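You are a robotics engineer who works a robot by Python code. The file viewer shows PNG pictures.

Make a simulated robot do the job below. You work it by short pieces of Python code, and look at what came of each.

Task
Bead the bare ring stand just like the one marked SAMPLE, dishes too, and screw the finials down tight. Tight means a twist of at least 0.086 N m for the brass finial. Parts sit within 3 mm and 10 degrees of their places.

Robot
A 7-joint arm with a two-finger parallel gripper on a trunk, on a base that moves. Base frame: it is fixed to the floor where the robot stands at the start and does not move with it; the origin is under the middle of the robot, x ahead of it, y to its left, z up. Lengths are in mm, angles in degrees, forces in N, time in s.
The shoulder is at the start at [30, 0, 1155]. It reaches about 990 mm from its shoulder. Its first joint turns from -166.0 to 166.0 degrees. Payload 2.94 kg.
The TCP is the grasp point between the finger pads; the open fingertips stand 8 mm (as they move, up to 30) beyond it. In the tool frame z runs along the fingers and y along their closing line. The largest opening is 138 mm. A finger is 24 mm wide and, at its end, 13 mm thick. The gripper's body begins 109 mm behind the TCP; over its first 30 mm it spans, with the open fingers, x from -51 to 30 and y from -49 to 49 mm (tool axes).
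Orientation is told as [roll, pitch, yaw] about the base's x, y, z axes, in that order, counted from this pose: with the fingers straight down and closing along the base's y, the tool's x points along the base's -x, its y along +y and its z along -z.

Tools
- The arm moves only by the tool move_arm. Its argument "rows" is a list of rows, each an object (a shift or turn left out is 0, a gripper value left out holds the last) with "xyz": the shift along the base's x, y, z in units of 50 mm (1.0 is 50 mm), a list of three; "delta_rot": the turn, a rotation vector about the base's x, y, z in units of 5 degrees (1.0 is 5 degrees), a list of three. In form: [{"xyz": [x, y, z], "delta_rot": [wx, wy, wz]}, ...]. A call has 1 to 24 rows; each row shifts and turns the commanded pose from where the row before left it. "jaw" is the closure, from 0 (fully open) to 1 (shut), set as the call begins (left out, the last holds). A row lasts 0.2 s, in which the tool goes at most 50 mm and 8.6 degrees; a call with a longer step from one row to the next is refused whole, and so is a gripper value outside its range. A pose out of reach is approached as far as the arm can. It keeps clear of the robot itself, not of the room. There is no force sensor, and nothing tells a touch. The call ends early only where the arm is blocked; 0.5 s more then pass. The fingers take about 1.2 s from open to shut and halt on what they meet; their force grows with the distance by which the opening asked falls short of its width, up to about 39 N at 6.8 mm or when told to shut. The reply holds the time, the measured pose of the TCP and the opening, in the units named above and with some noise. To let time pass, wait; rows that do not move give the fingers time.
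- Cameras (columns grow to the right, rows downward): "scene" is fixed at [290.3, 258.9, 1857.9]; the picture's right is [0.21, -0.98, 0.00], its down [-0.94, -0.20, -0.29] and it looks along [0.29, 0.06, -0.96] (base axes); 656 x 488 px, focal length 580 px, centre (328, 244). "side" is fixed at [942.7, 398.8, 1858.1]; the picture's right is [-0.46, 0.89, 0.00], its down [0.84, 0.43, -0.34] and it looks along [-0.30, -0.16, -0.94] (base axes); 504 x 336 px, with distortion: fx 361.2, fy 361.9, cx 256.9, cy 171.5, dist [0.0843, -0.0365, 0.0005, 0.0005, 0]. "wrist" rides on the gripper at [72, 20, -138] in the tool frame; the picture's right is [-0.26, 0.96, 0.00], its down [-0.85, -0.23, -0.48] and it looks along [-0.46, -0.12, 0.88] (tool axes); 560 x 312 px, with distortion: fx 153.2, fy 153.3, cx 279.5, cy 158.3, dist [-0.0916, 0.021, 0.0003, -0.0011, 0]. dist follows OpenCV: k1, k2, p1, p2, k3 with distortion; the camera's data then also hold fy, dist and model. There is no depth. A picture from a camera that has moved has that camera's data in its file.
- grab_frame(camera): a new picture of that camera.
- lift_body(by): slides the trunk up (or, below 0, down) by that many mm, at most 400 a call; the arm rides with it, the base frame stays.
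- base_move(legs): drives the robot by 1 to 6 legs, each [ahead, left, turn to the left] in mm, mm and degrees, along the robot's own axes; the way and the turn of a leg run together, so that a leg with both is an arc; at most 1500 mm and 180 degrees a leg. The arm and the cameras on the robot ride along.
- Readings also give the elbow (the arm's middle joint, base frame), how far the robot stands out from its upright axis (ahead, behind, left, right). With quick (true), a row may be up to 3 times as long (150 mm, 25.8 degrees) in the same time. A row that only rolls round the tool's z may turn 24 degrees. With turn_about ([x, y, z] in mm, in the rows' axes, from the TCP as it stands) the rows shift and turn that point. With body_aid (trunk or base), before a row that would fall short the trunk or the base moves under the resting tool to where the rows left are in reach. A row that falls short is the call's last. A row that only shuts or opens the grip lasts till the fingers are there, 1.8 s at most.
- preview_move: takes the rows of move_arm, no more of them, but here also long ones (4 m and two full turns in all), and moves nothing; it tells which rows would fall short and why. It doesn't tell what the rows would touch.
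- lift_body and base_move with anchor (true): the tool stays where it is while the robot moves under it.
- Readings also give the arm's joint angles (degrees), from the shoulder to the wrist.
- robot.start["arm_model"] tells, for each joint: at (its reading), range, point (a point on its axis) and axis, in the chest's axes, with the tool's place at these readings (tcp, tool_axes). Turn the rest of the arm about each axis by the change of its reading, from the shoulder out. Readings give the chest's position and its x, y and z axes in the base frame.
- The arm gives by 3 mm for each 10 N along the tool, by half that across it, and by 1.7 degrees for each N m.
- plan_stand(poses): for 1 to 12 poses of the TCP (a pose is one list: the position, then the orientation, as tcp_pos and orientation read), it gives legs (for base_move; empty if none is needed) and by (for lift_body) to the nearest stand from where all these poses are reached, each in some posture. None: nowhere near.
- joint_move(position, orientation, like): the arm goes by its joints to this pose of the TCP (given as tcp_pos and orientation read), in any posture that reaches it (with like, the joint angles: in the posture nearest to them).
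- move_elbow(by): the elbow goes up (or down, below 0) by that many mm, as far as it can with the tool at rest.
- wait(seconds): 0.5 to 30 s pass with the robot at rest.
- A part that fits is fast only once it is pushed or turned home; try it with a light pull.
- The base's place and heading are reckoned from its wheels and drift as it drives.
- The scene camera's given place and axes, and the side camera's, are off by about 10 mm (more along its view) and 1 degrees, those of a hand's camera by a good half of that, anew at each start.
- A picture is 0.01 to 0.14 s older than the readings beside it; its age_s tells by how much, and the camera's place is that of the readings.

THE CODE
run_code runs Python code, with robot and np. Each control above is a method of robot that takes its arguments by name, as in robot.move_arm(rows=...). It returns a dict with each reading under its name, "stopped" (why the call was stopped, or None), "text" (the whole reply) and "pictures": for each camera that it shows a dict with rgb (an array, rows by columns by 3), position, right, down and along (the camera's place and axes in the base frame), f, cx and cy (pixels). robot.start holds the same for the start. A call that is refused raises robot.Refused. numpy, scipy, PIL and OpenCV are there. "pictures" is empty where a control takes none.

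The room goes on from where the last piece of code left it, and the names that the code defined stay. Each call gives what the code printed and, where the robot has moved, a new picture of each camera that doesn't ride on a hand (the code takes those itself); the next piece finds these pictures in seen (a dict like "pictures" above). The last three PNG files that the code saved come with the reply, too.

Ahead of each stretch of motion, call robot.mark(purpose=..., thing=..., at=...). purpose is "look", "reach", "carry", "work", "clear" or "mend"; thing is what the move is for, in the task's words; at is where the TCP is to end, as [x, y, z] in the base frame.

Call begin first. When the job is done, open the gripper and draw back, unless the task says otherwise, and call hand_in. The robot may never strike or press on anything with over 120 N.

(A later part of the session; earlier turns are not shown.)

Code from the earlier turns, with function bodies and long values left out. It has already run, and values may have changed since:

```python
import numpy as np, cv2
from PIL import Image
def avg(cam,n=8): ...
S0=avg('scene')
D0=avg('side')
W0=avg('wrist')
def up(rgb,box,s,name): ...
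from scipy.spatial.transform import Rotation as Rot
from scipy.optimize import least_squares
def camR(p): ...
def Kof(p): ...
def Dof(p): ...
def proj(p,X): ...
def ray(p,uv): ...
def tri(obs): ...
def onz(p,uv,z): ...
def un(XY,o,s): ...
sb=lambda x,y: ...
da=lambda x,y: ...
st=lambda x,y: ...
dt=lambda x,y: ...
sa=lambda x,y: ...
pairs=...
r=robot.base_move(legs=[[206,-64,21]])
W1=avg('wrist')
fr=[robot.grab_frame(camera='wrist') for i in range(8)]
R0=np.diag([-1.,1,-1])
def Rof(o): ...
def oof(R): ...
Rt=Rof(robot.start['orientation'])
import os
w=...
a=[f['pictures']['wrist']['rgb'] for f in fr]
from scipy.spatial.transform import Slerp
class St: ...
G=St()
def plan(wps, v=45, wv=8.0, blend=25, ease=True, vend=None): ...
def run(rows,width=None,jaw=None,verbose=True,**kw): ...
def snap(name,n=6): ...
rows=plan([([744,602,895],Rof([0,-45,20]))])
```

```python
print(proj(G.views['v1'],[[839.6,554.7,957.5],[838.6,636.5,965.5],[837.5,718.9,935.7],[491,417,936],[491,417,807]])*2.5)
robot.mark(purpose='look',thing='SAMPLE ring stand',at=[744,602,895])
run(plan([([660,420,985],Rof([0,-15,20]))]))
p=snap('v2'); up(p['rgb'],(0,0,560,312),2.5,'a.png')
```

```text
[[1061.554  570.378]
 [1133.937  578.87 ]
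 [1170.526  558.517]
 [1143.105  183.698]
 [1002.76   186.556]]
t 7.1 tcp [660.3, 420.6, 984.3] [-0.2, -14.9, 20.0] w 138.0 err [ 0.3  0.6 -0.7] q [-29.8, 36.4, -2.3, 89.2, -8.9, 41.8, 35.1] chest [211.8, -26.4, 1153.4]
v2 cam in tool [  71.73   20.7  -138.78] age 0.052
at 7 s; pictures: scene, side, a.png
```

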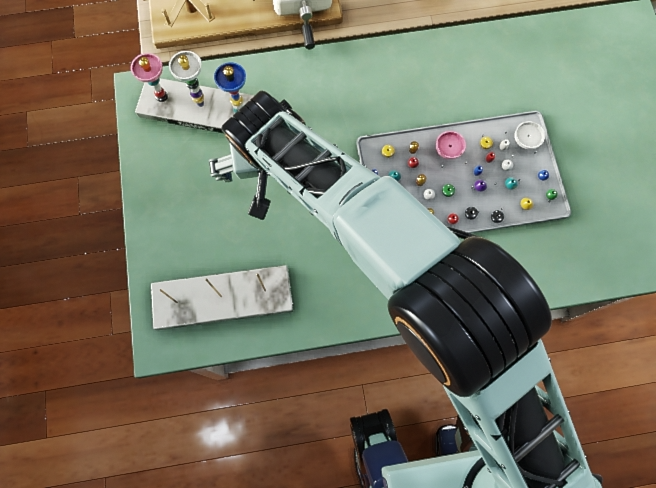

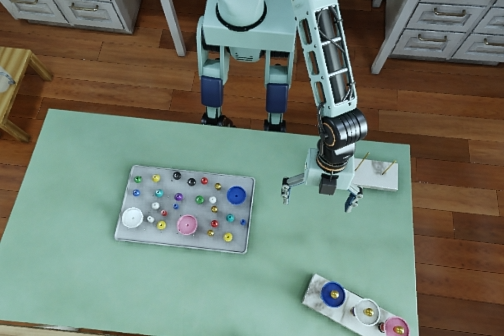

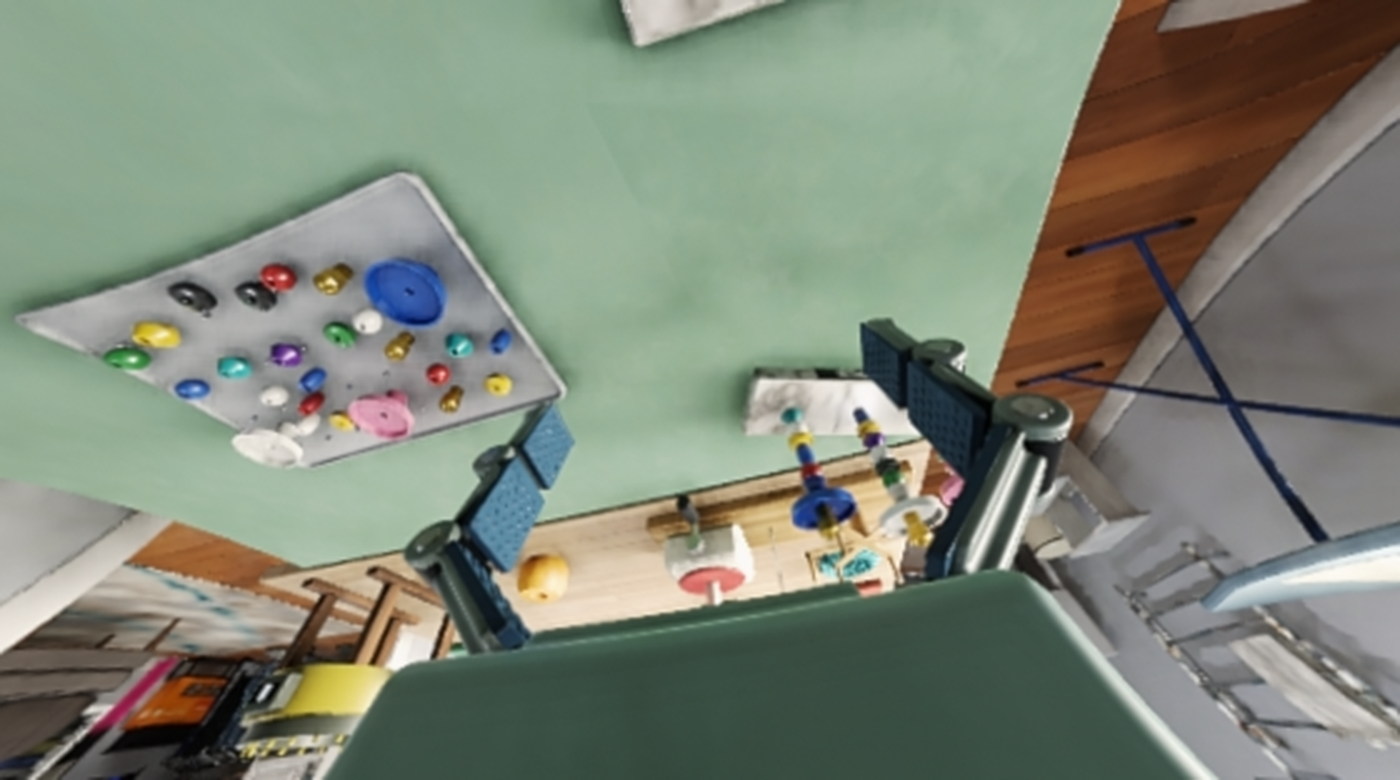

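```python
run(plan([([744,602,895],Rof([0,-45,20]))]))
p=snap('v3',10); up(p['rgb'],(0,0,560,312),2.5,'a.png')
Image.fromarray(p['rgb'][::-1,::-1].copy()).crop((560-350,312-230,560-220,312-110)).resize((1170,1080),Image.LANCZOS).save('b.png')
```

```text
t 9.2 tcp [745.0, 602.0, 893.9] [-0.2, -45.0, 20.2] w 138.0 err [ 1.   0.  -1.1] q [-52.1, 68.9, -27.8, 61.5, -19.6, 21.5, 66.1] chest [211.8, -26.4, 1153.4]
v3 cam in tool [  72.84   20.65 -139.1 ] age 0.044
at 9 s; pictures: scene, side, a.png, b.png
```

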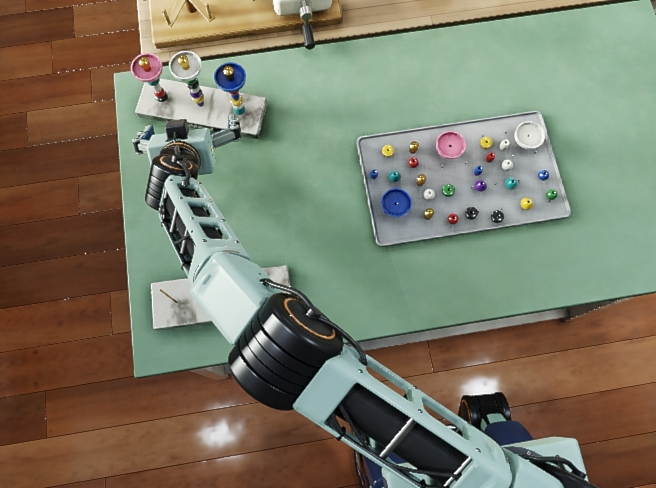

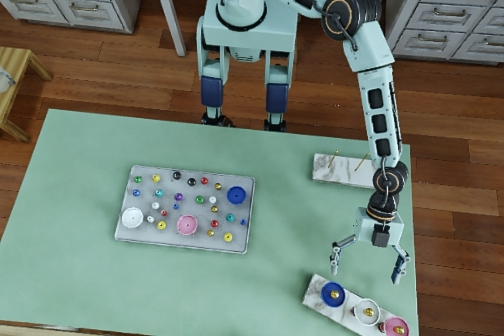

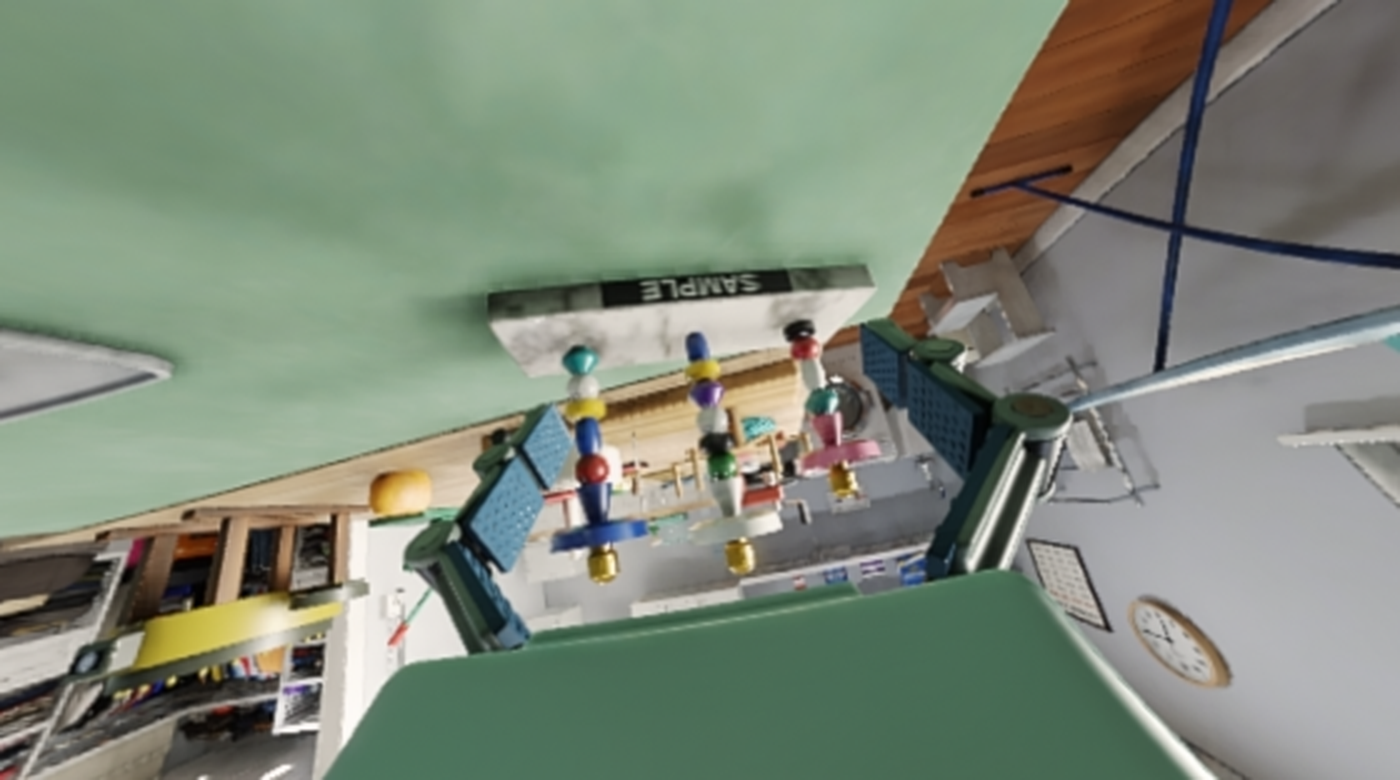

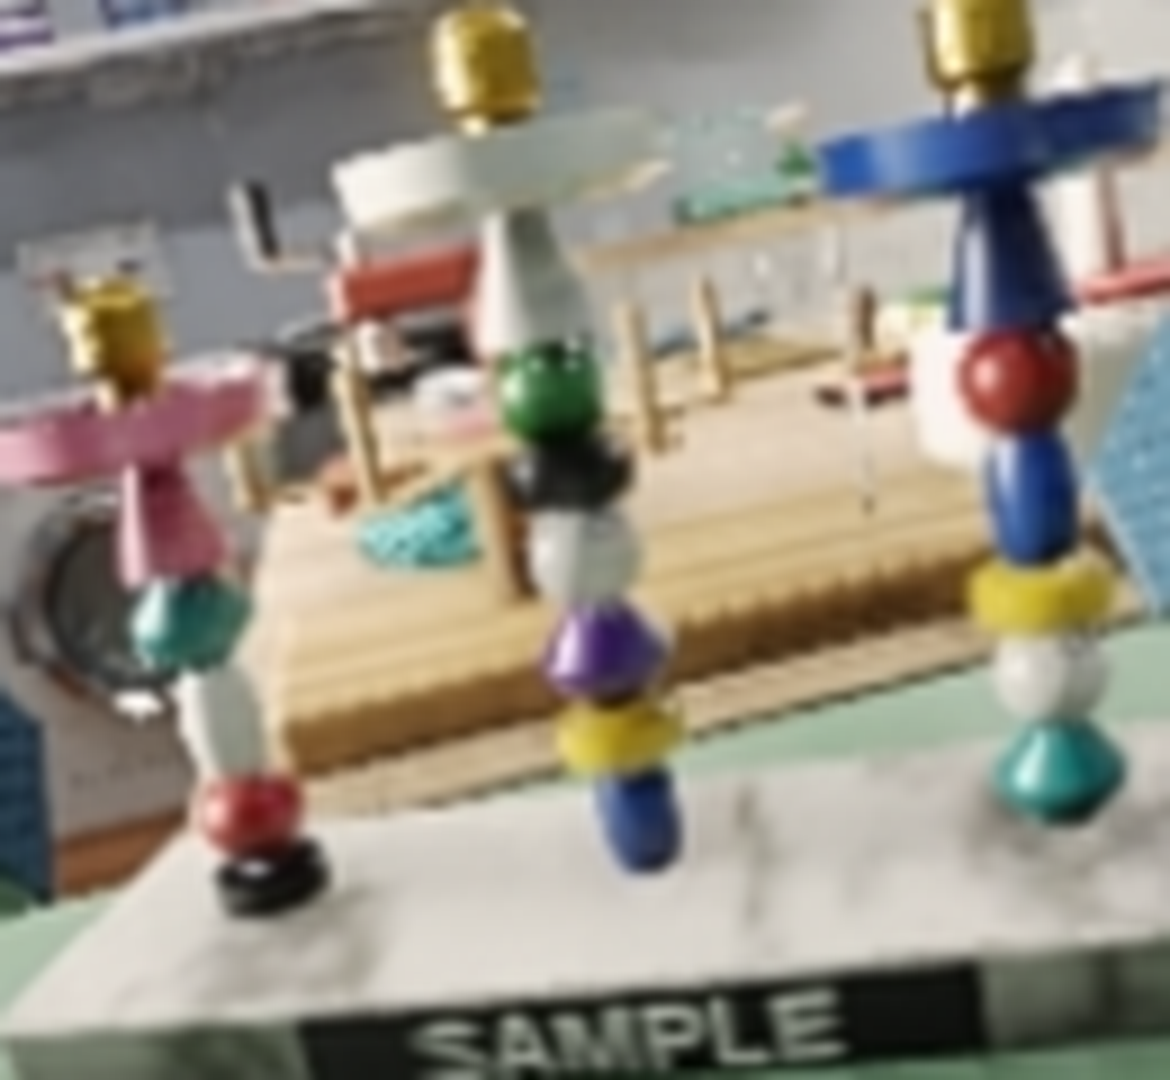

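```python
def rect(p,o,ex,ey,nx,ny,s):
    # picture of the plane o+i*ex+j*ey (mm), s px per mm
    i,j=np.meshgrid((np.arange(int(nx*s))+.5)/s,(np.arange(int(ny*s))+.5)/s)
    X=np.array(o,float)+i.reshape(-1,1)*np.array(ex,float)+j.reshape(-1,1)*np.array(ey,float)
    uv=proj(p,X).astype(np.float32).reshape(i.shape+(2,))
    return cv2.remap(p['rgb'],uv[...,0],uv[...,1],cv2.INTER_LANCZOS4)
p=G.views['v3']; ims=[]
for c in [(837.5,718.9),(838.6,636.5),(839.6,554.7)]:
    d=np.array([c[0],c[1],0])-p['position']; d[2]=0; d/=np.linalg.norm(d); ex=np.array([d[1],-d[0],0])
    im=rect(p,np.array([c[0],c[1],990])-40*ex,ex,[0,0,-1],80,200,5.5)
    for z in range(0,200,10): cv2.line(im,(0,int(z*5.5)),(18,int(z*5.5)),(255,0,0),1); cv2.putText(im,str(990-z),(20,int(z*5.5)+4),0,.4,(255,0,0),1)
    ims.append(im)
Image.fromarray(np.hstack(ims)).save('a.png')
up(G.views['v2']['rgb'],(0,60,235,195),6,'b.png')
up(G.views['v1']['rgb'],(180,110,335,210),9,'c.png')
```

```text
at 9 s; pictures: a.png, b.png, c.png
```

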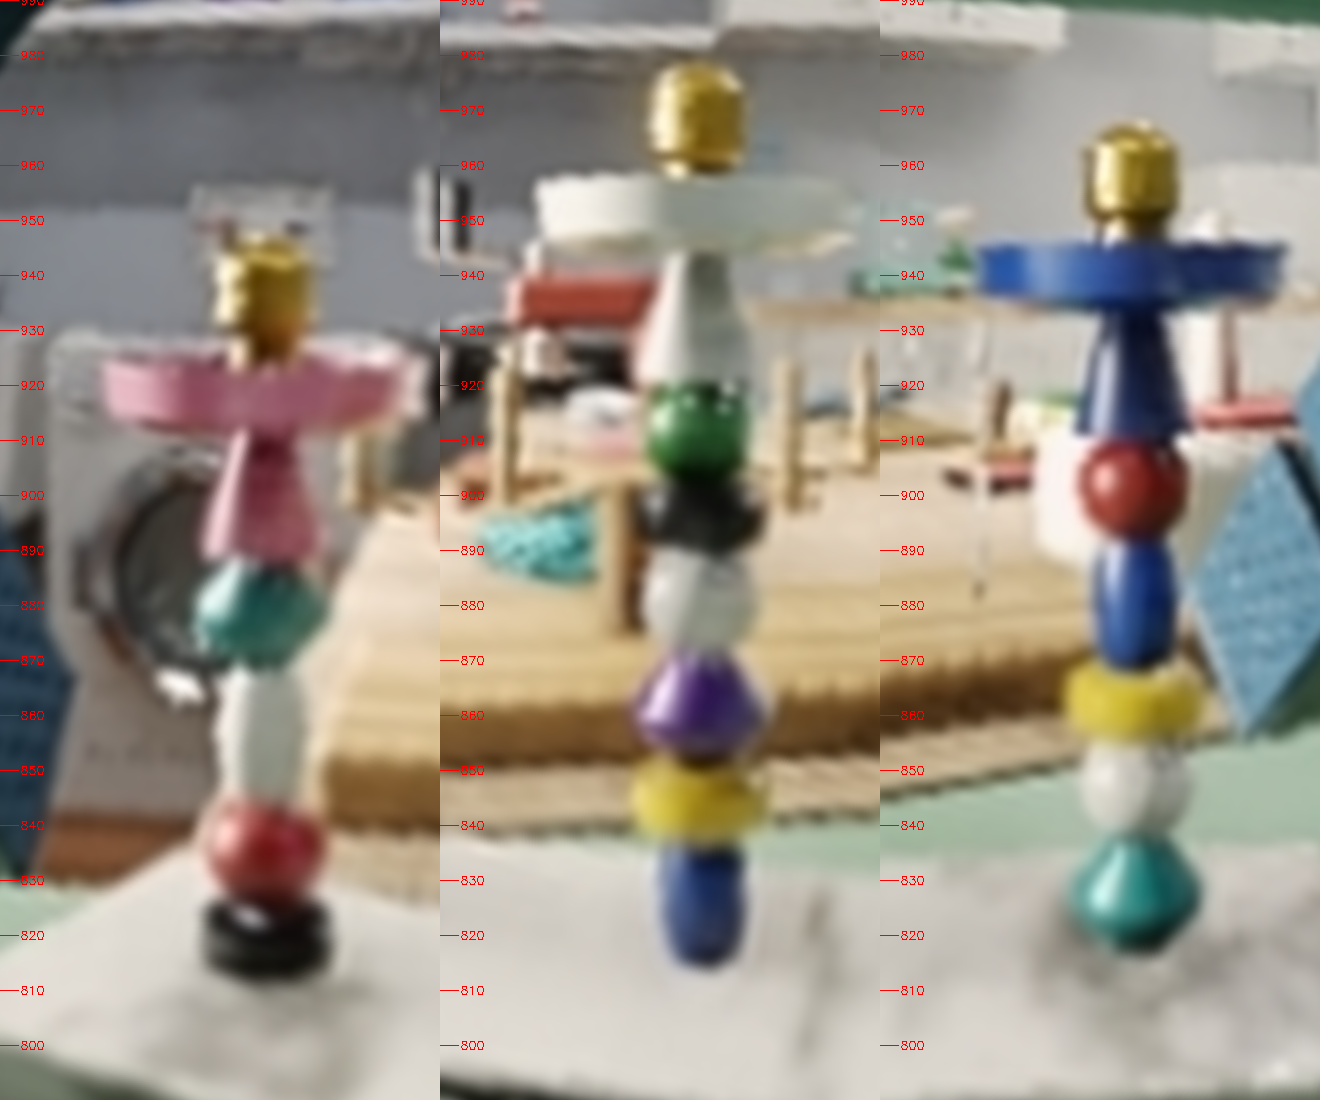

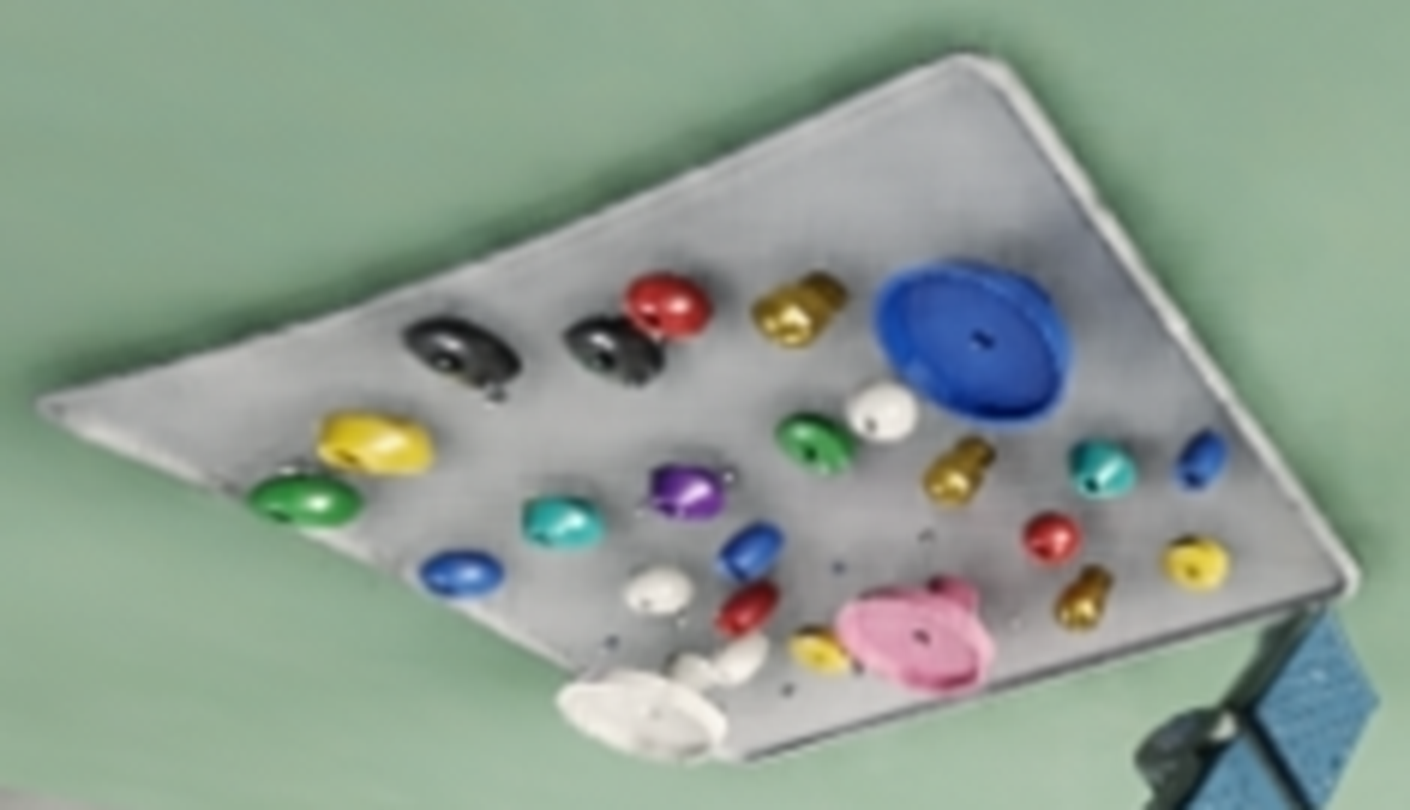

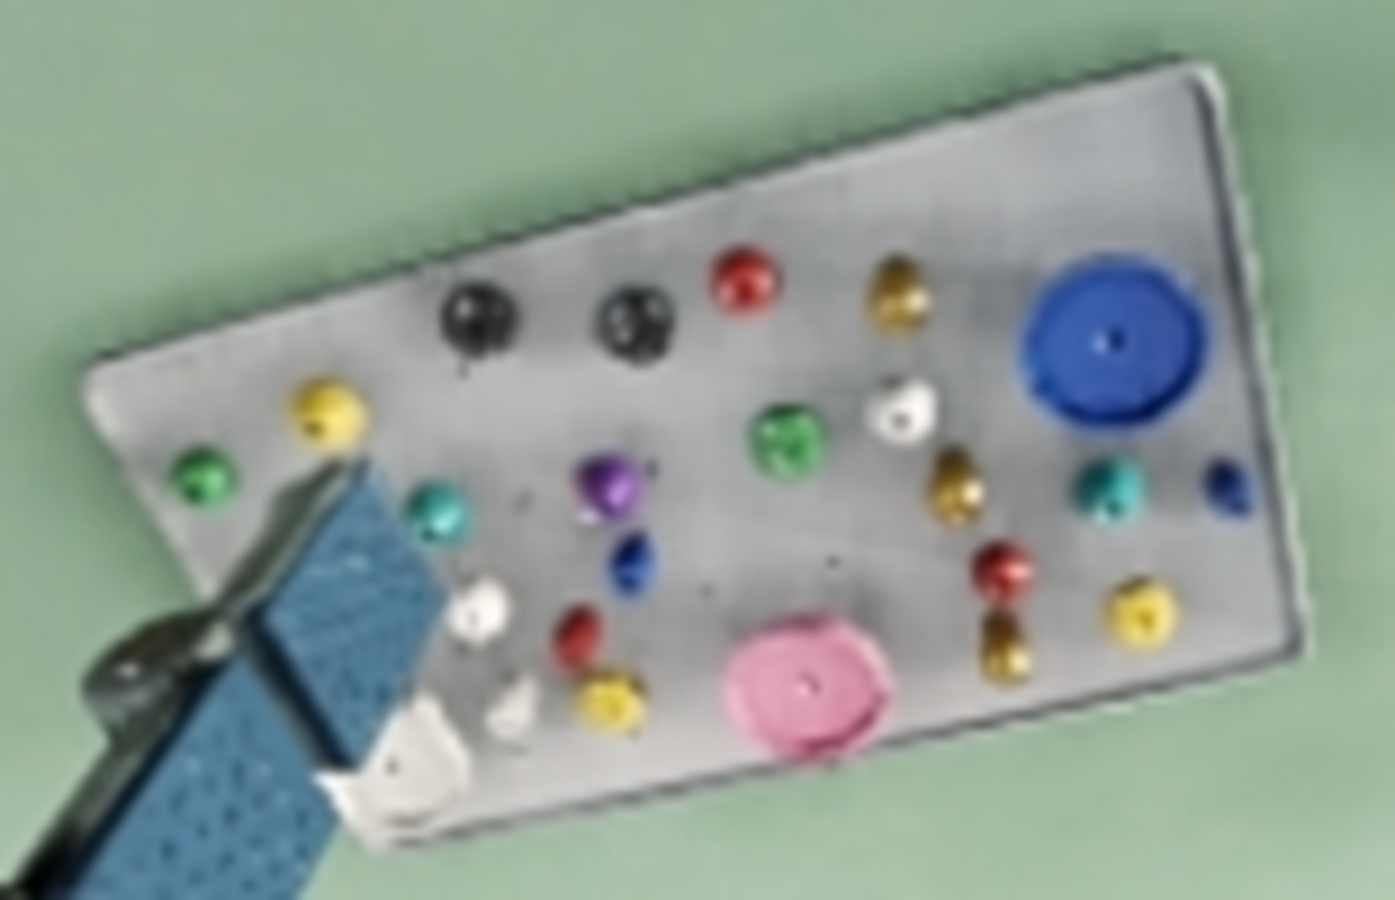

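```python
G.views['S']=S0; G.views['D']=D0; G.views['w0']=W0
W0['tcp']=np.array(robot.start['tcp_pos']); W0['ori']=np.array(robot.start['orientation'])
v1=lambda x,y:un((x,y),(180,110),9); v2=lambda x,y:un((x,y),(0,60),6); w0=lambda x,y:un((x,y),(260,145),8); w0a=lambda x,y:un((x,y),(400,0),7); w0s=lambda x,y:un((x,y),(420,140),8)
f25=lambda x,y:un((x,y),(0,0),2.5)
T={ # scene, side, v1, v2, w0
'yelR1':((215,255),(862,575),(1142,612),(1196,563),(885,433)),
'redO1':((342,312),(767,480),(1002,571),(1052,538),(775,440)),
'bluV1':((146,370),(966,469),(1228,487),(1201,460),(938,338)),
'teaB1':((247,381),(877,440),(1110,490),(1102,468),None),
'whiO1':((421,470),(754,313),(902,410),(882,411),(683,366)),
'grnR':((518,451),(662,313),(789,440),(815,443),(596,403)),
'redO2':((540,593),(696,181),(745,280),(668,304),(549,316)),
'blkR1':((632,565),(607,188),(636,324),(614,349),(469,366)),
'blkR2':((762,581),(504,145),(480,319),(462,353),(358,393)),
'yelB':((908,518),(357,162),(329,414),(375,444),(262,485)),
'grnO':((1034,472),(230,170),(203,478),(305,501),(180,547)),
'bluO':((993,375),(220,265),None,(461,573),(240,588)),
'teaB2':((831,416),(379,267),(438,513),(563,522),(351,522)),
'purB':((678,427),(516,293),(609,487),(687,492),(470,470)),
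'bluV2':((667,352),(495,358),(632,564),(751,551),None),
'redV':((727,285),(413,405),(578,636),(748,608),None),
'whiO2':((811,324),(354,354),(479,610),(658,591),(392,572)),
'whiV':((797,222),(319,449),(512,709),(740,660),None),
'yelR2':((708,212),(396,490),(613,703),(821,650),None),
'fin1':((345,233),(740,546),(1005,655),(1081,603),None),
'fin2':((381,396),(765,379),(957,492),(953,478),(738,405)),
'fin3':((420,566),(790,219),(899,299),(788,314),(671,299)),
'hBlue':((256,518),(920,287),(1114,340),(984,340),(838,291)),
'hPink':((526,230),(577,490),(810,685),(922,637),(655,559)),
'hWhite':((918,179),(197,441),(393,766),(658,713),(359,692)),
}
OBS=[]
for k,t in T.items():
    for vn,fn,xy in zip(['S','D','v1','v2','w0'],[st,dt,v1,v2,w0],t):
        if xy: OBS.append((vn,k,np.array(fn(*xy)),.6 if k.startswith('fin') else .35))
for k in ['rodR_top','rodR_bot','rodM_top','rodM_bot','rodL_top','rodL_bot','c1','c2','c3','c4','fin_b','fin_w','fin_p','sc1','sc2']:
    OBS+= [('S',k,np.array(pairs[k][0]),.5),('D',k,np.array(pairs[k][1]),.5)]
for k,xy in {'rodR_bot':(281,668),'rodR_top':(810,710),'rodM_bot':(533,525),'rodL_bot':(917,321),'c2':(183,827),'c3':(135,636)}.items(): OBS.append(('w0',k,np.array(w0a(*xy)),.5))
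for k,xy in {'rodR_bot':(1007,183),'rodR_top':(1150,181),'rodM_bot':(1091,163),'rodM_top':(1370,124),'rodL_bot':(1189,137),'c2':(959,238),'c3':(960,143),'c4':(1292,50),'fin_w':(1131,570)}.items(): OBS.append(('v1',k,np.array(f25(*xy)),.7))
for k,xy in {'c2':(639,45),'fin_b':(828,529),'fin_w':(920,534),'sc1':(747,434),'sc2':(756,377)}.items(): OBS.append(('v2',k,np.array(f25(*xy)),.8))
for k,xy in {'fin_b':(603,566),'fin_w':(739,557),'fin_p':(844,483),'sc1':(531,377),'sc2':(490,319)}.items(): OBS.append(('v3',k,np.array(f25(*xy)),.7))
def corr(p,d):
    q=dict(p); R=camR(p); q['position']=p['position']+R.T@d[:3]
    R=Rot.from_rotvec(np.radians(d[3:6])).as_matrix()@R; q['right'],q['down'],q['along']=R; return q
def BA(OBS,sig_t=.3,sig_r=.05):
    vs=sorted({o[0] for o in OBS}); ks=sorted({o[1] for o in OBS})
    X0=np.array([tri([(G.views[o[0]],o[2]) for o in OBS if o[1]==k])[0] for k in ks])
    nv=len(vs)
    def cams(x):
        out={}
        for i,v in enumerate(vs):
            d=x[8+6*i:14+6*i]; p=G.views[v]
            q=corr(p,d if v in('S','D') else d+x[:6])
            if v not in('S','D'): q['cx']=p['cx']+x[6]; q['cy']=p['cy']+x[7]
            out[v]=q
        return out
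    sg=np.r_[[5]*3,[.6]*3,.3,.3,np.concatenate([[12]*3+[1]*3 if v in('S','D') else [5]*3+[.4]*3 if v=='w0' else [sig_t]*3+[sig_r]*3 for v in vs])]
    by={v:([ks.index(o[1]) for o in OBS if o[0]==v],np.array([o[2] for o in OBS if o[0]==v]),np.array([o[3] for o in OBS if o[0]==v])) for v in vs}
    def f(x):
        C=cams(x); X=x[len(sg):].reshape(-1,3)
        return np.r_[np.concatenate([((proj(C[v],X[by[v][0]])-by[v][1])/by[v][2][:,None]).ravel() for v in vs]),x[:len(sg)]/sg]
    s=least_squares(f,np.r_[np.zeros(len(sg)),X0.ravel()],loss='soft_l1',f_scale=2)
    cov=np.linalg.inv(s.jac.T@s.jac); sd=np.sqrt(np.diag(cov))
    C=cams(s.x); X=dict(zip(ks,s.x[len(sg):].reshape(-1,3)))
    print('mount',s.x[:8],sd[:8])
    for i,v in enumerate(vs): print(v,s.x[8+6*i:14+6*i],'rms',np.sqrt(np.mean([(proj(C[v],X[o[1]])[0]-o[2])**2 for o in OBS if o[0]==v])))
    return C,X,s.x[:8],dict(zip(ks,sd[len(sg):].reshape(-1,3)))
C,X,M,SD=BA(OBS)
for k in X: print(k,X[k].round(1),SD[k].round(1))
```

```text
mount [-3.276 -0.425 -7.122  1.052  0.237 -0.202  0.073 -0.048] [4.458 3.045 3.025 0.4   0.196 0.216 0.277 0.283]
D [ 8.221  1.68   8.399 -0.456  0.483 -0.146] rms 0.20276600433653727
S [ -3.483 -10.282   4.207   0.574  -0.796  -0.278] rms 0.16142754485160693
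v1 [ 0.028 -0.004  0.048 -0.    -0.006  0.004] rms 0.20949336603673316
v2 [-0.091  0.058 -0.085  0.016  0.012 -0.013] rms 0.2589240159460108
v3 [ 0.057 -0.055  0.016 -0.009 -0.002  0.005] rms 0.42281072606357145
w0 [-1.549 -0.081 -0.321 -0.07  -0.116  0.173] rms 0.18950502610203188
blkR1 [720.8  59.3 813.3] [4.2 5.1 4. ]
blkR2 [723.9  10.1 814.2] [4.2 5.2 4.1]
bluO [824.9 -66.2 819.5] [4.2 5.4 4.3]
bluV1 [759.5 256.1 817.8] [3.9 5.  3.7]
bluV2 [808.   59.4 820.2] [4.1 5.2 4.1]
c1 [463.3 616.  818.7] [4.  5.1 5. ]
c2 [547.  382.4 818.5] [4.  4.9 3.9]
c3 [468.4 352.5 817.3] [4.1 4.9 4.2]
c4 [384.8 589.2 815. ] [4.1 5.1 4.6]
fin1 [829.7 190.3 825.1] [4.  5.1 4.1]
fin2 [764.4 165.6 826. ] [4. 5. 4.]
fin3 [698.6 140.1 826.2] [4.1 5.  3.9]
fin_b [835.6 543.  963.3] [3.1 4.6 3.3]
fin_p [833.4 703.5 943.3] [3.3 4.7 3.3]
fin_w [834.  623.1 973.3] [3.2 4.6 3.3]
grnO [788.1 -85.6 819.8] [4.3 5.3 4.4]
grnR [758.  109.3 813.9] [4.1 5.1 3.9]
hBlue [702.8 205.  832.9] [3.9 4.9 3.7]
hPink [840.7 122.9 835.5] [3.9 5.1 3.9]
hWhite [893.5 -23.8 837. ] [4.  5.3 4.3]
purB [779.   50.7 818. ] [4.1 5.1 4. ]
redO1 [800.2 185.5 817.3] [3.9 5.  3.8]
redO2 [700.9  93.1 817. ] [4.1 5.1 3.9]
redV [840.1  40.2 821.7] [4.1 5.2 4.1]
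rodL_bot [438.6 559.1 818.1] [4.  5.  4.4]
rodL_top [439.6 561.5 925.9] [3.6 4.8 4.6]
rodM_bot [465.4 484.  818. ] [4.  5.  4.2]
rodM_top [465.7 485.4 958.2] [3.5 4.7 3.7]
rodR_bot [492.  408.4 819.1] [4.  4.9 4.1]
rodR_top [492.2 409.8 946.6] [3.5 4.7 3.6]
sc1 [876.  498.8 822.5] [3.7 4.8 3.7]
sc2 [794.3 497.6 818.4] [3.7 4.8 3.5]
teaB1 [764.7 217.  816.4] [3.9 5.  3.8]
teaB2 [795.3  -6.7 818.9] [4.2 5.2 4.2]
whiO1 [740.8 145.3 818.2] [4.  5.  3.8]
whiO2 [832.2   5.7 820. ] [4.1 5.2 4.2]
whiV [873.2  16.6 822.4] [4.1 5.3 4.2]
yelB [759.5 -40.1 819.8] [4.2 5.2 4.2]
yelR1 [816.  238.2 812.9] [3.9 5.  3.8]
yelR2 [872.9  50.8 816.3] [4.  5.2 4.2]
at 9 s; pictures: none, as the robot has not moved
```

```python
def toolcam(p):
    Rt=Rof(p['ori']); q=dict(p); q['position']=Rt.T@(p['position']-p['tcp']); q['right'],q['down'],q['along']=camR(p)@Rt; return q
tc=toolcam(G.views['v2']); tc['position']=np.array([72.4,20.3,-138.9])
pts=[[12,69,8],[-12,69,8],[12,-69,8],[-12,-69,8]]
print(proj(tc,pts)); print(proj(corr(tc,M),pts))
up(G.views['v2']['rgb'],(335,115,440,215),10,'a.png')
up(G.views['v2']['rgb'],(150,150,250,250),10,'b.png')
```

```text
[[342.1   128.992]
 [343.781 149.909]
 [216.273 160.115]
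 [225.267 177.272]]
[[343.189 127.605]
 [344.725 147.626]
 [222.242 157.832]
 [230.744 174.262]]
at 9 s; pictures: a.png, b.png
```

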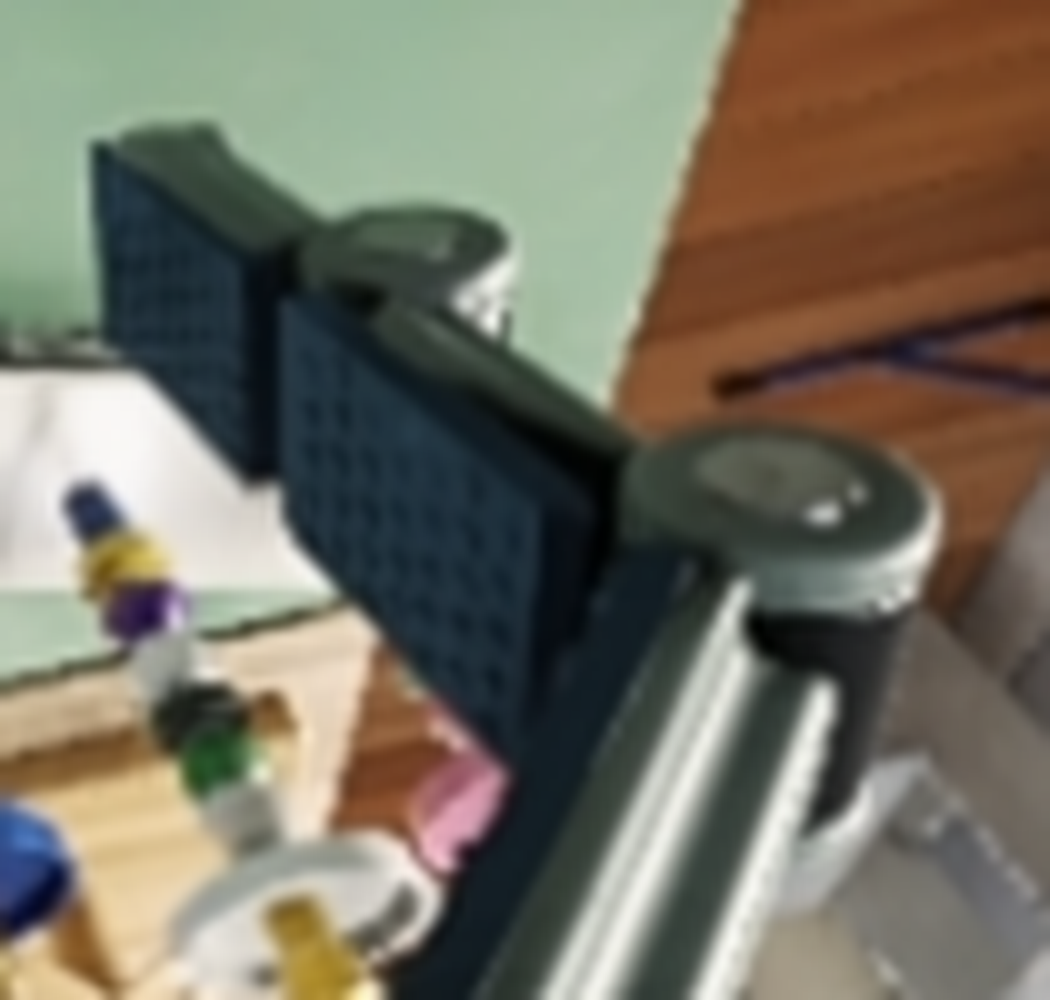

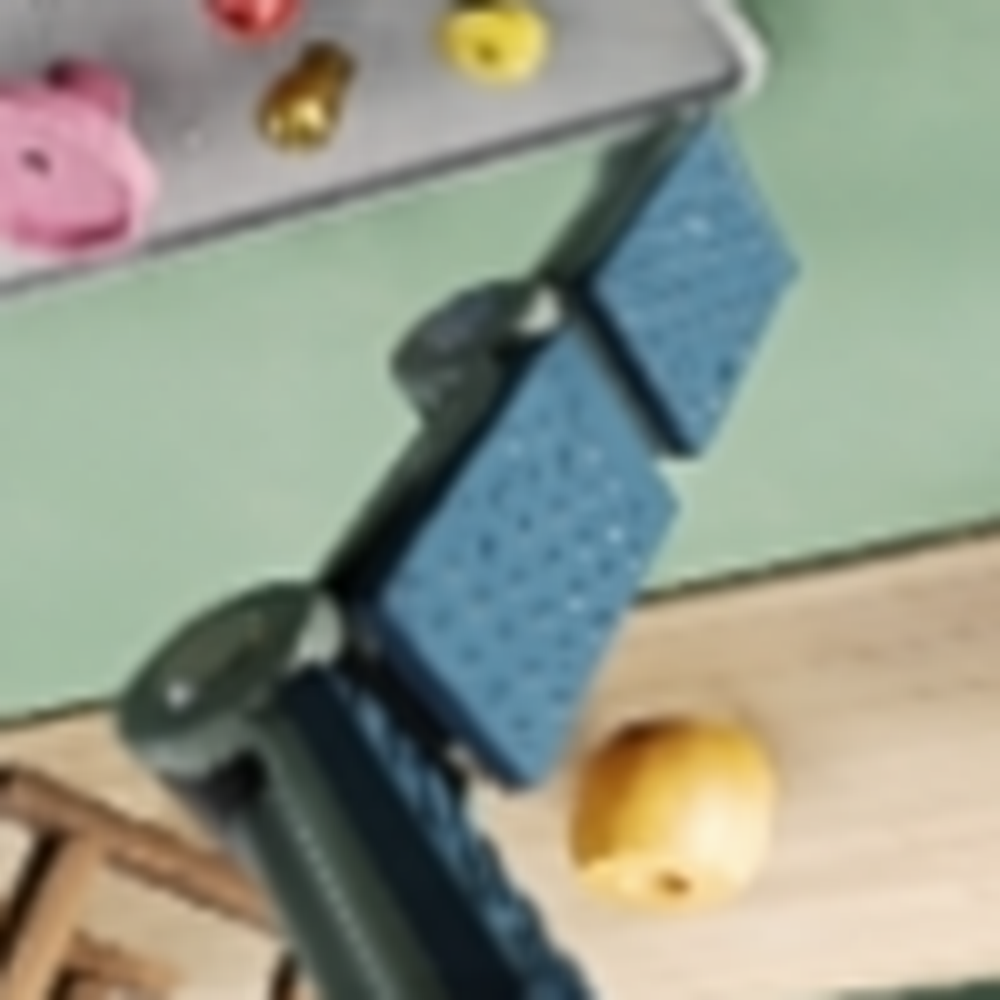

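```python
fa=lambda x,y:un((x,y),(335,115),10); fb=lambda x,y:un((x,y),(150,150),10)
# finger rows: name -> corners (sx,sy,uv)
FING={'o_tip':dict(prior=[11.5,69,8],sig=[.8,.4,.6],obs=[(1,1,fa(92,143)),(-1,1,fa(101,340)),(1,-1,fb(718,113)),(-1,-1,fb(801,267))]),
'o_back':dict(prior=[11.5,69,-20],sig=[.8,.5,10],obs=[(1,1,fa(243,260)),(-1,1,fa(245,480)),(1,-1,fb(592,290)),(-1,-1,fb(697,455))]),
'o_back2':dict(prior=[11.5,69,-55],sig=[1,2,10],obs=[(1,1,fa(540,490)),(1,-1,fb(380,607)),(-1,-1,fb(535,783))])}
TC=dict(tc)
def shape(k):
    if k[:3] in('yel','red','blu','tea','whi','grn','blk','pur') and len(k)>3 and k[3] in 'ROVB': return k[3]
HH={'R':6,'O':9.2,'V':12,'B':10}
def BA(OBS,sig_t=.3,sig_r=.05,X0d=None,quiet=False):
    vs=sorted({o[0] for o in OBS}); ks=sorted({o[1] for o in OBS}); fk=list(FING)
    X0=np.array([X0d[k] if X0d and k in X0d else tri([(G.views[o[0]],o[2]) for o in OBS if o[1]==k])[0] for k in ks])
    def cams(x):
        out={}
        for i,v in enumerate(vs):
            d=x[8+6*i:14+6*i]; p=G.views[v]
            q=corr(p,d if v in('S','D') else d+x[:6])
            if v not in('S','D'): q['cx']=p['cx']+x[6]; q['cy']=p['cy']+x[7]
            out[v]=q
        return out
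    sg=np.r_[[5]*3,[.6]*3,.3,.3,np.concatenate([[12]*3+[1]*3 if v in('S','D') else [5]*3+[.4]*3 if v=='w0' else [sig_t]*3+[sig_r]*3 for v in vs]),np.concatenate([FING[k]['sig'] for k in fk])]
    nf=len(sg)-3*len(fk)
    by={v:([ks.index(o[1]) for o in OBS if o[0]==v],np.array([o[2] for o in OBS if o[0]==v]),np.array([o[3] for o in OBS if o[0]==v])) for v in vs}
    grp=[[i for i,k in enumerate(ks) if shape(k)==s] for s in 'ROVB']+[[ks.index(k) for k in g] for g in [['c1','c2','c3','c4','sc1','sc2','rodL_bot','rodM_bot','rodR_bot'],['hBlue','hPink','hWhite'],['fin1','fin2','fin3']]]
    def f(x):
        C=cams(x); X=x[len(sg):].reshape(-1,3); r=[((proj(C[v],X[by[v][0]])-by[v][1])/by[v][2][:,None]).ravel() for v in vs]
        r.append(x[:len(sg)]/sg)
        t=corr(TC,x[:6]); t['cx']=t['cx']+x[6]; t['cy']=t['cy']+x[7]
        for j,k in enumerate(fk):
            g=np.array(FING[k]['prior'])+x[nf+3*j:nf+3*j+3]; ob=FING[k]['obs']
            r.append(((proj(t,[g*[a,b,1] for a,b,_ in ob])-np.array([o[2] for o in ob]))/.5).ravel())
        for g in grp: r.append((X[g,2]-X[g,2].mean())/.2)
        for s in 'LMR': r.append((X[ks.index('rod%s_top'%s),:2]-X[ks.index('rod%s_bot'%s),:2])/.15)
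        return np.concatenate(r)
    s=least_squares(f,np.r_[np.zeros(len(sg)),X0.ravel()],loss='soft_l1',f_scale=2)
    cov=np.linalg.inv(s.jac.T@s.jac); sd=np.sqrt(np.diag(cov))
    C=cams(s.x); X=dict(zip(ks,s.x[len(sg):].reshape(-1,3)))
    print('mount',s.x[:8],sd[:8])
    for j,k in enumerate(fk): print(k,FING[k]['prior']+s.x[nf+3*j:nf+3*j+3])
    for i,v in enumerate(vs): print(v,s.x[8+6*i:14+6*i],'rms',np.sqrt(np.mean([(proj(C[v],X[o[1]])[0]-o[2])**2 for o in OBS if o[0]==v])).round(2))
    return C,X,s.x[:8],dict(zip(ks,sd[len(sg):].reshape(-1,3)))
C,X,M,SD=BA(OBS,X0d=X)
for k in X: print(k,X[k].round(1),SD[k].round(1))
RAD={'R':12,'O':10,'V':8,'B':12}
items={k:(X[k][:2],RAD[shape(k)] if shape(k) else 28 if k[0]=='h' else 9) for k in T}
def clear(k,yaw,gone=(),extra=6):
    c,rr=items[k]; a=np.radians(yaw); ex=np.array([np.cos(a),np.sin(a)]); ey=np.array([-np.sin(a),np.cos(a)]); best=(99,None)
    for j,(cj,rj) in items.items():
        if j==k or j in gone: continue
        d=cj-c; hy=rr+extra+13+(8 if j[0]=='h' or j[0]=='f' else 0); hx=12+(3 if j[0] in 'hf' else 0)
        dd=np.hypot(max(abs(d@ex)-hx,0),max(abs(d@ey)-hy,0))-rj
        if dd<best[0]: best=(dd,j)
    return best
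yaws=list(range(-70,111,15)); print('      ',yaws)
for k in T: print(k.ljust(7),[int(clear(k,y)[0]) for y in yaws])
```

```text
mount [-2.974 -1.272 -3.025  0.668  0.086 -0.827  0.016 -0.047] [0.386 0.61  0.996 0.154 0.097 0.094 0.254 0.275]
o_tip [11.334 68.538  8.023]
o_back [ 11.086  69.615 -24.414]
o_back2 [ 11.265  71.081 -63.123]
D [-1.564  3.952  9.33  -0.423 -0.167 -0.292] rms 0.22
S [ -0.842 -10.527   6.138   0.634  -0.487  -0.834] rms 0.22
v1 [ 0.007 -0.146  0.102 -0.018 -0.014  0.018] rms 0.3
v2 [-0.046  0.278 -0.11   0.053  0.016 -0.003] rms 0.32
v3 [ 0.037 -0.097  0.002 -0.016  0.001  0.005] rms 0.58
w0 [-0.376 -3.019 -1.401 -0.117  0.039  0.173] rms 0.2
blkR1 [719.4  61.  805.3] [1.1 1.  1.4]
blkR2 [722.3  11.3 805.4] [1.1 1.1 1.4]
bluO [823.4 -66.1 809.4] [1.3 1.3 1.4]
bluV1 [759.4 258.  811.5] [1.1 0.8 1.4]
bluV2 [807.1  60.1 811.5] [1.2 1.1 1.4]
c1 [465.  621.6 815.2] [1.4 1.4 1.3]
c2 [547.1 386.  815.2] [1.  0.9 1.3]
c3 [468.1 356.5 815.1] [1.1 1.  1.3]
c4 [386.5 594.  815.1] [1.3 1.4 1.3]
fin1 [829.4 191.5 818.2] [1.4 1.1 1.6]
fin2 [764.1 167.  818.2] [1.3 1.1 1.6]
fin3 [697.9 141.9 818.2] [1.2 1.  1.6]
fin_b [838.7 544.2 958.9] [1.4 0.9 1.1]
fin_p [837.5 705.5 940.7] [1.6 1.1 1.3]
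fin_w [837.8 624.5 969.6] [1.5 0.9 1.2]
grnO [786.3 -85.5 809.5] [1.3 1.3 1.4]
grnR [757.3 110.6 805.4] [1.1 0.9 1.4]
hBlue [702.4 207.  826.5] [1.  0.8 1.4]
hPink [840.7 123.4 826.5] [1.2 1.  1.4]
hWhite [892.8 -24.4 826.5] [1.3 1.3 1.4]
purB [777.9  51.7 809.3] [1.2 1.  1.4]
redO1 [800.1 186.8 809.5] [1.2 0.9 1.4]
redO2 [699.6  95.  809.5] [1.1 0.9 1.4]
redV [839.7  40.3 811.5] [1.2 1.1 1.4]
rodL_bot [440.3 565.2 815.2] [1.2 1.2 1.3]
rodL_top [440.3 565.2 924.8] [1.2 1.2 2.6]
rodM_bot [466.6 489.  815.2] [1.  1.  1.3]
rodM_top [466.7 489.  955.7] [1.  1.  1.3]
rodR_bot [492.8 413.  815.2] [1.  0.9 1.3]
rodR_top [492.8 413.  943.4] [1.  0.9 1.3]
sc1 [879.3 501.1 815.2] [1.7 1.  1.3]
sc2 [795.7 500.2 815.1] [1.5 0.9 1.3]
teaB1 [764.5 218.8 809.3] [1.1 0.8 1.4]
teaB2 [794.   -6.2 809.3] [1.2 1.1 1.4]
whiO1 [740.5 146.7 809.5] [1.1 0.9 1.4]
whiO2 [831.5   5.6 809.5] [1.3 1.2 1.4]
whiV [872.9  16.1 811.5] [1.3 1.2 1.4]
yelB [758.  -39.9 809.4] [1.2 1.2 1.4]
yelR1 [816.4 239.6 805.4] [1.2 0.9 1.4]
yelR2 [872.9  50.5 805.4] [1.3 1.2 1.4]
       [-70, -55, -40, -25, -10, 5, 20, 35, 50, 65, 80, 95, 110]
yelR1   [12, 11, 11, 8, 0, 1, 1, 0, 4, 14, 12, 10, 12]
redO1   [-9, -9, -7, 0, 4, 5, 4, 2, -1, -7, -9, -9, -9]
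bluV1   [10, 11, 5, 0, -1, 0, 0, -1, 2, 9, 13, 12, 10]
teaB1   [-4, -6, -1, 1, -1, 0, 0, 0, 5, -2, -6, -4, -4]
whiO1   [-9, -9, -9, -9, -4, -3, -1, -1, -3, -1, -4, -5, -9]
grnR    [15, 14, 9, 6, 0, -3, -1, -1, -2, 3, 10, 15, 15]
redO2   [14, 15, 7, -1, 0, -3, -2, -1, -3, -1, 6, 11, 14]
blkR1   [14, 17, 10, 5, 3, -3, -2, -1, -3, 0, 8, 13, 14]
blkR2   [23, 18, 10, 5, 5, 6, 4, 6, 12, 18, 22, 24, 23]
yelB    [4, 5, 6, 4, 7, 10, 11, 12, 10, 12, 15, 8, 4]
grnO    [2, 2, 0, 4, 11, 10, 11, 12, 10, 11, 4, 0, 2]
bluO    [2, 2, 0, 4, 11, 16, 19, 19, 16, 11, 4, 0, 2]
teaB2   [-1, -3, 0, 4, 7, 14, 16, 14, 11, 4, -2, -2, -1]
purB    [-8, -8, -3, 2, 7, 9, 10, 8, 5, 0, -6, -8, -8]
bluV2   [-8, -10, -7, -1, 3, 5, 4, 0, 1, -4, -10, -9, -8]
redV    [-4, -5, -4, -2, -1, -3, -1, 0, 2, 0, -6, -4, -4]
whiO2   [-1, -3, -3, -2, -1, -3, 0, 1, 1, 2, -3, -2, -1]
whiV    [1, 1, -1, -7, -16, -20, -18, -18, -20, -14, -6, 0, 1]
yelR2   [-4, -5, -1, -5, -5, -4, -6, 0, 6, 3, -4, -4, -4]
fin1    [-8, -9, -2, 2, 2, 4, 3, 2, 0, -5, -9, -8, -8]
fin2    [-8, -7, -7, -9, -2, 3, 7, 6, 8, 6, 2, -3, -8]
fin3    [3, 2, 0, -1, 0, 0, -1, 1, 9, 3, 3, 4, 3]
hBlue   [3, 5, 14, 1, 0, 0, 3, 9, 9, 8, 3, 3, 3]
hPink   [24, 18, 15, 15, 3, 4, 3, 7, 16, 22, 22, 25, 24]
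hWhite  [22, 23, 21, 15, 6, -3, -8, -8, -1, 8, 9, 15, 22]
at 9 s; pictures: none, as the robot has not moved
```

```python
robot.mark(purpose='reach',thing='teal bicone bead',at=[794,-6,833])
rows=plan([([715,420,975],Rof([0,-22,20])),([785,40,905],Rof([0,0,20])),([794,-6.2,875],Rof([0,0,20]))],blend=50)
print(len(rows),robot.preview_move(rows=rows)['text'])
run(rows,width=36)
p=snap('v4'); up(p['rgb'],(0,0,560,312),2.5,'a.png'); up(p['rgb'],(200,90,380,250),7,'b.png')
```

```text
17 every row is in reach
t 13.2 tcp [794.2, -6.0, 873.8] [0.0, -0.1, 20.2] w 36.1 err [ 0.2  0.2 -1.2] q [23.1, 47.3, 4.4, 88.7, -4.6, 44.0, -16.0] chest [211.7, -26.4, 1153.4]
v4 cam in tool [  72.5    21.22 -139.83] age 0.029
at 13 s; pictures: scene, side, a.png, b.png
```

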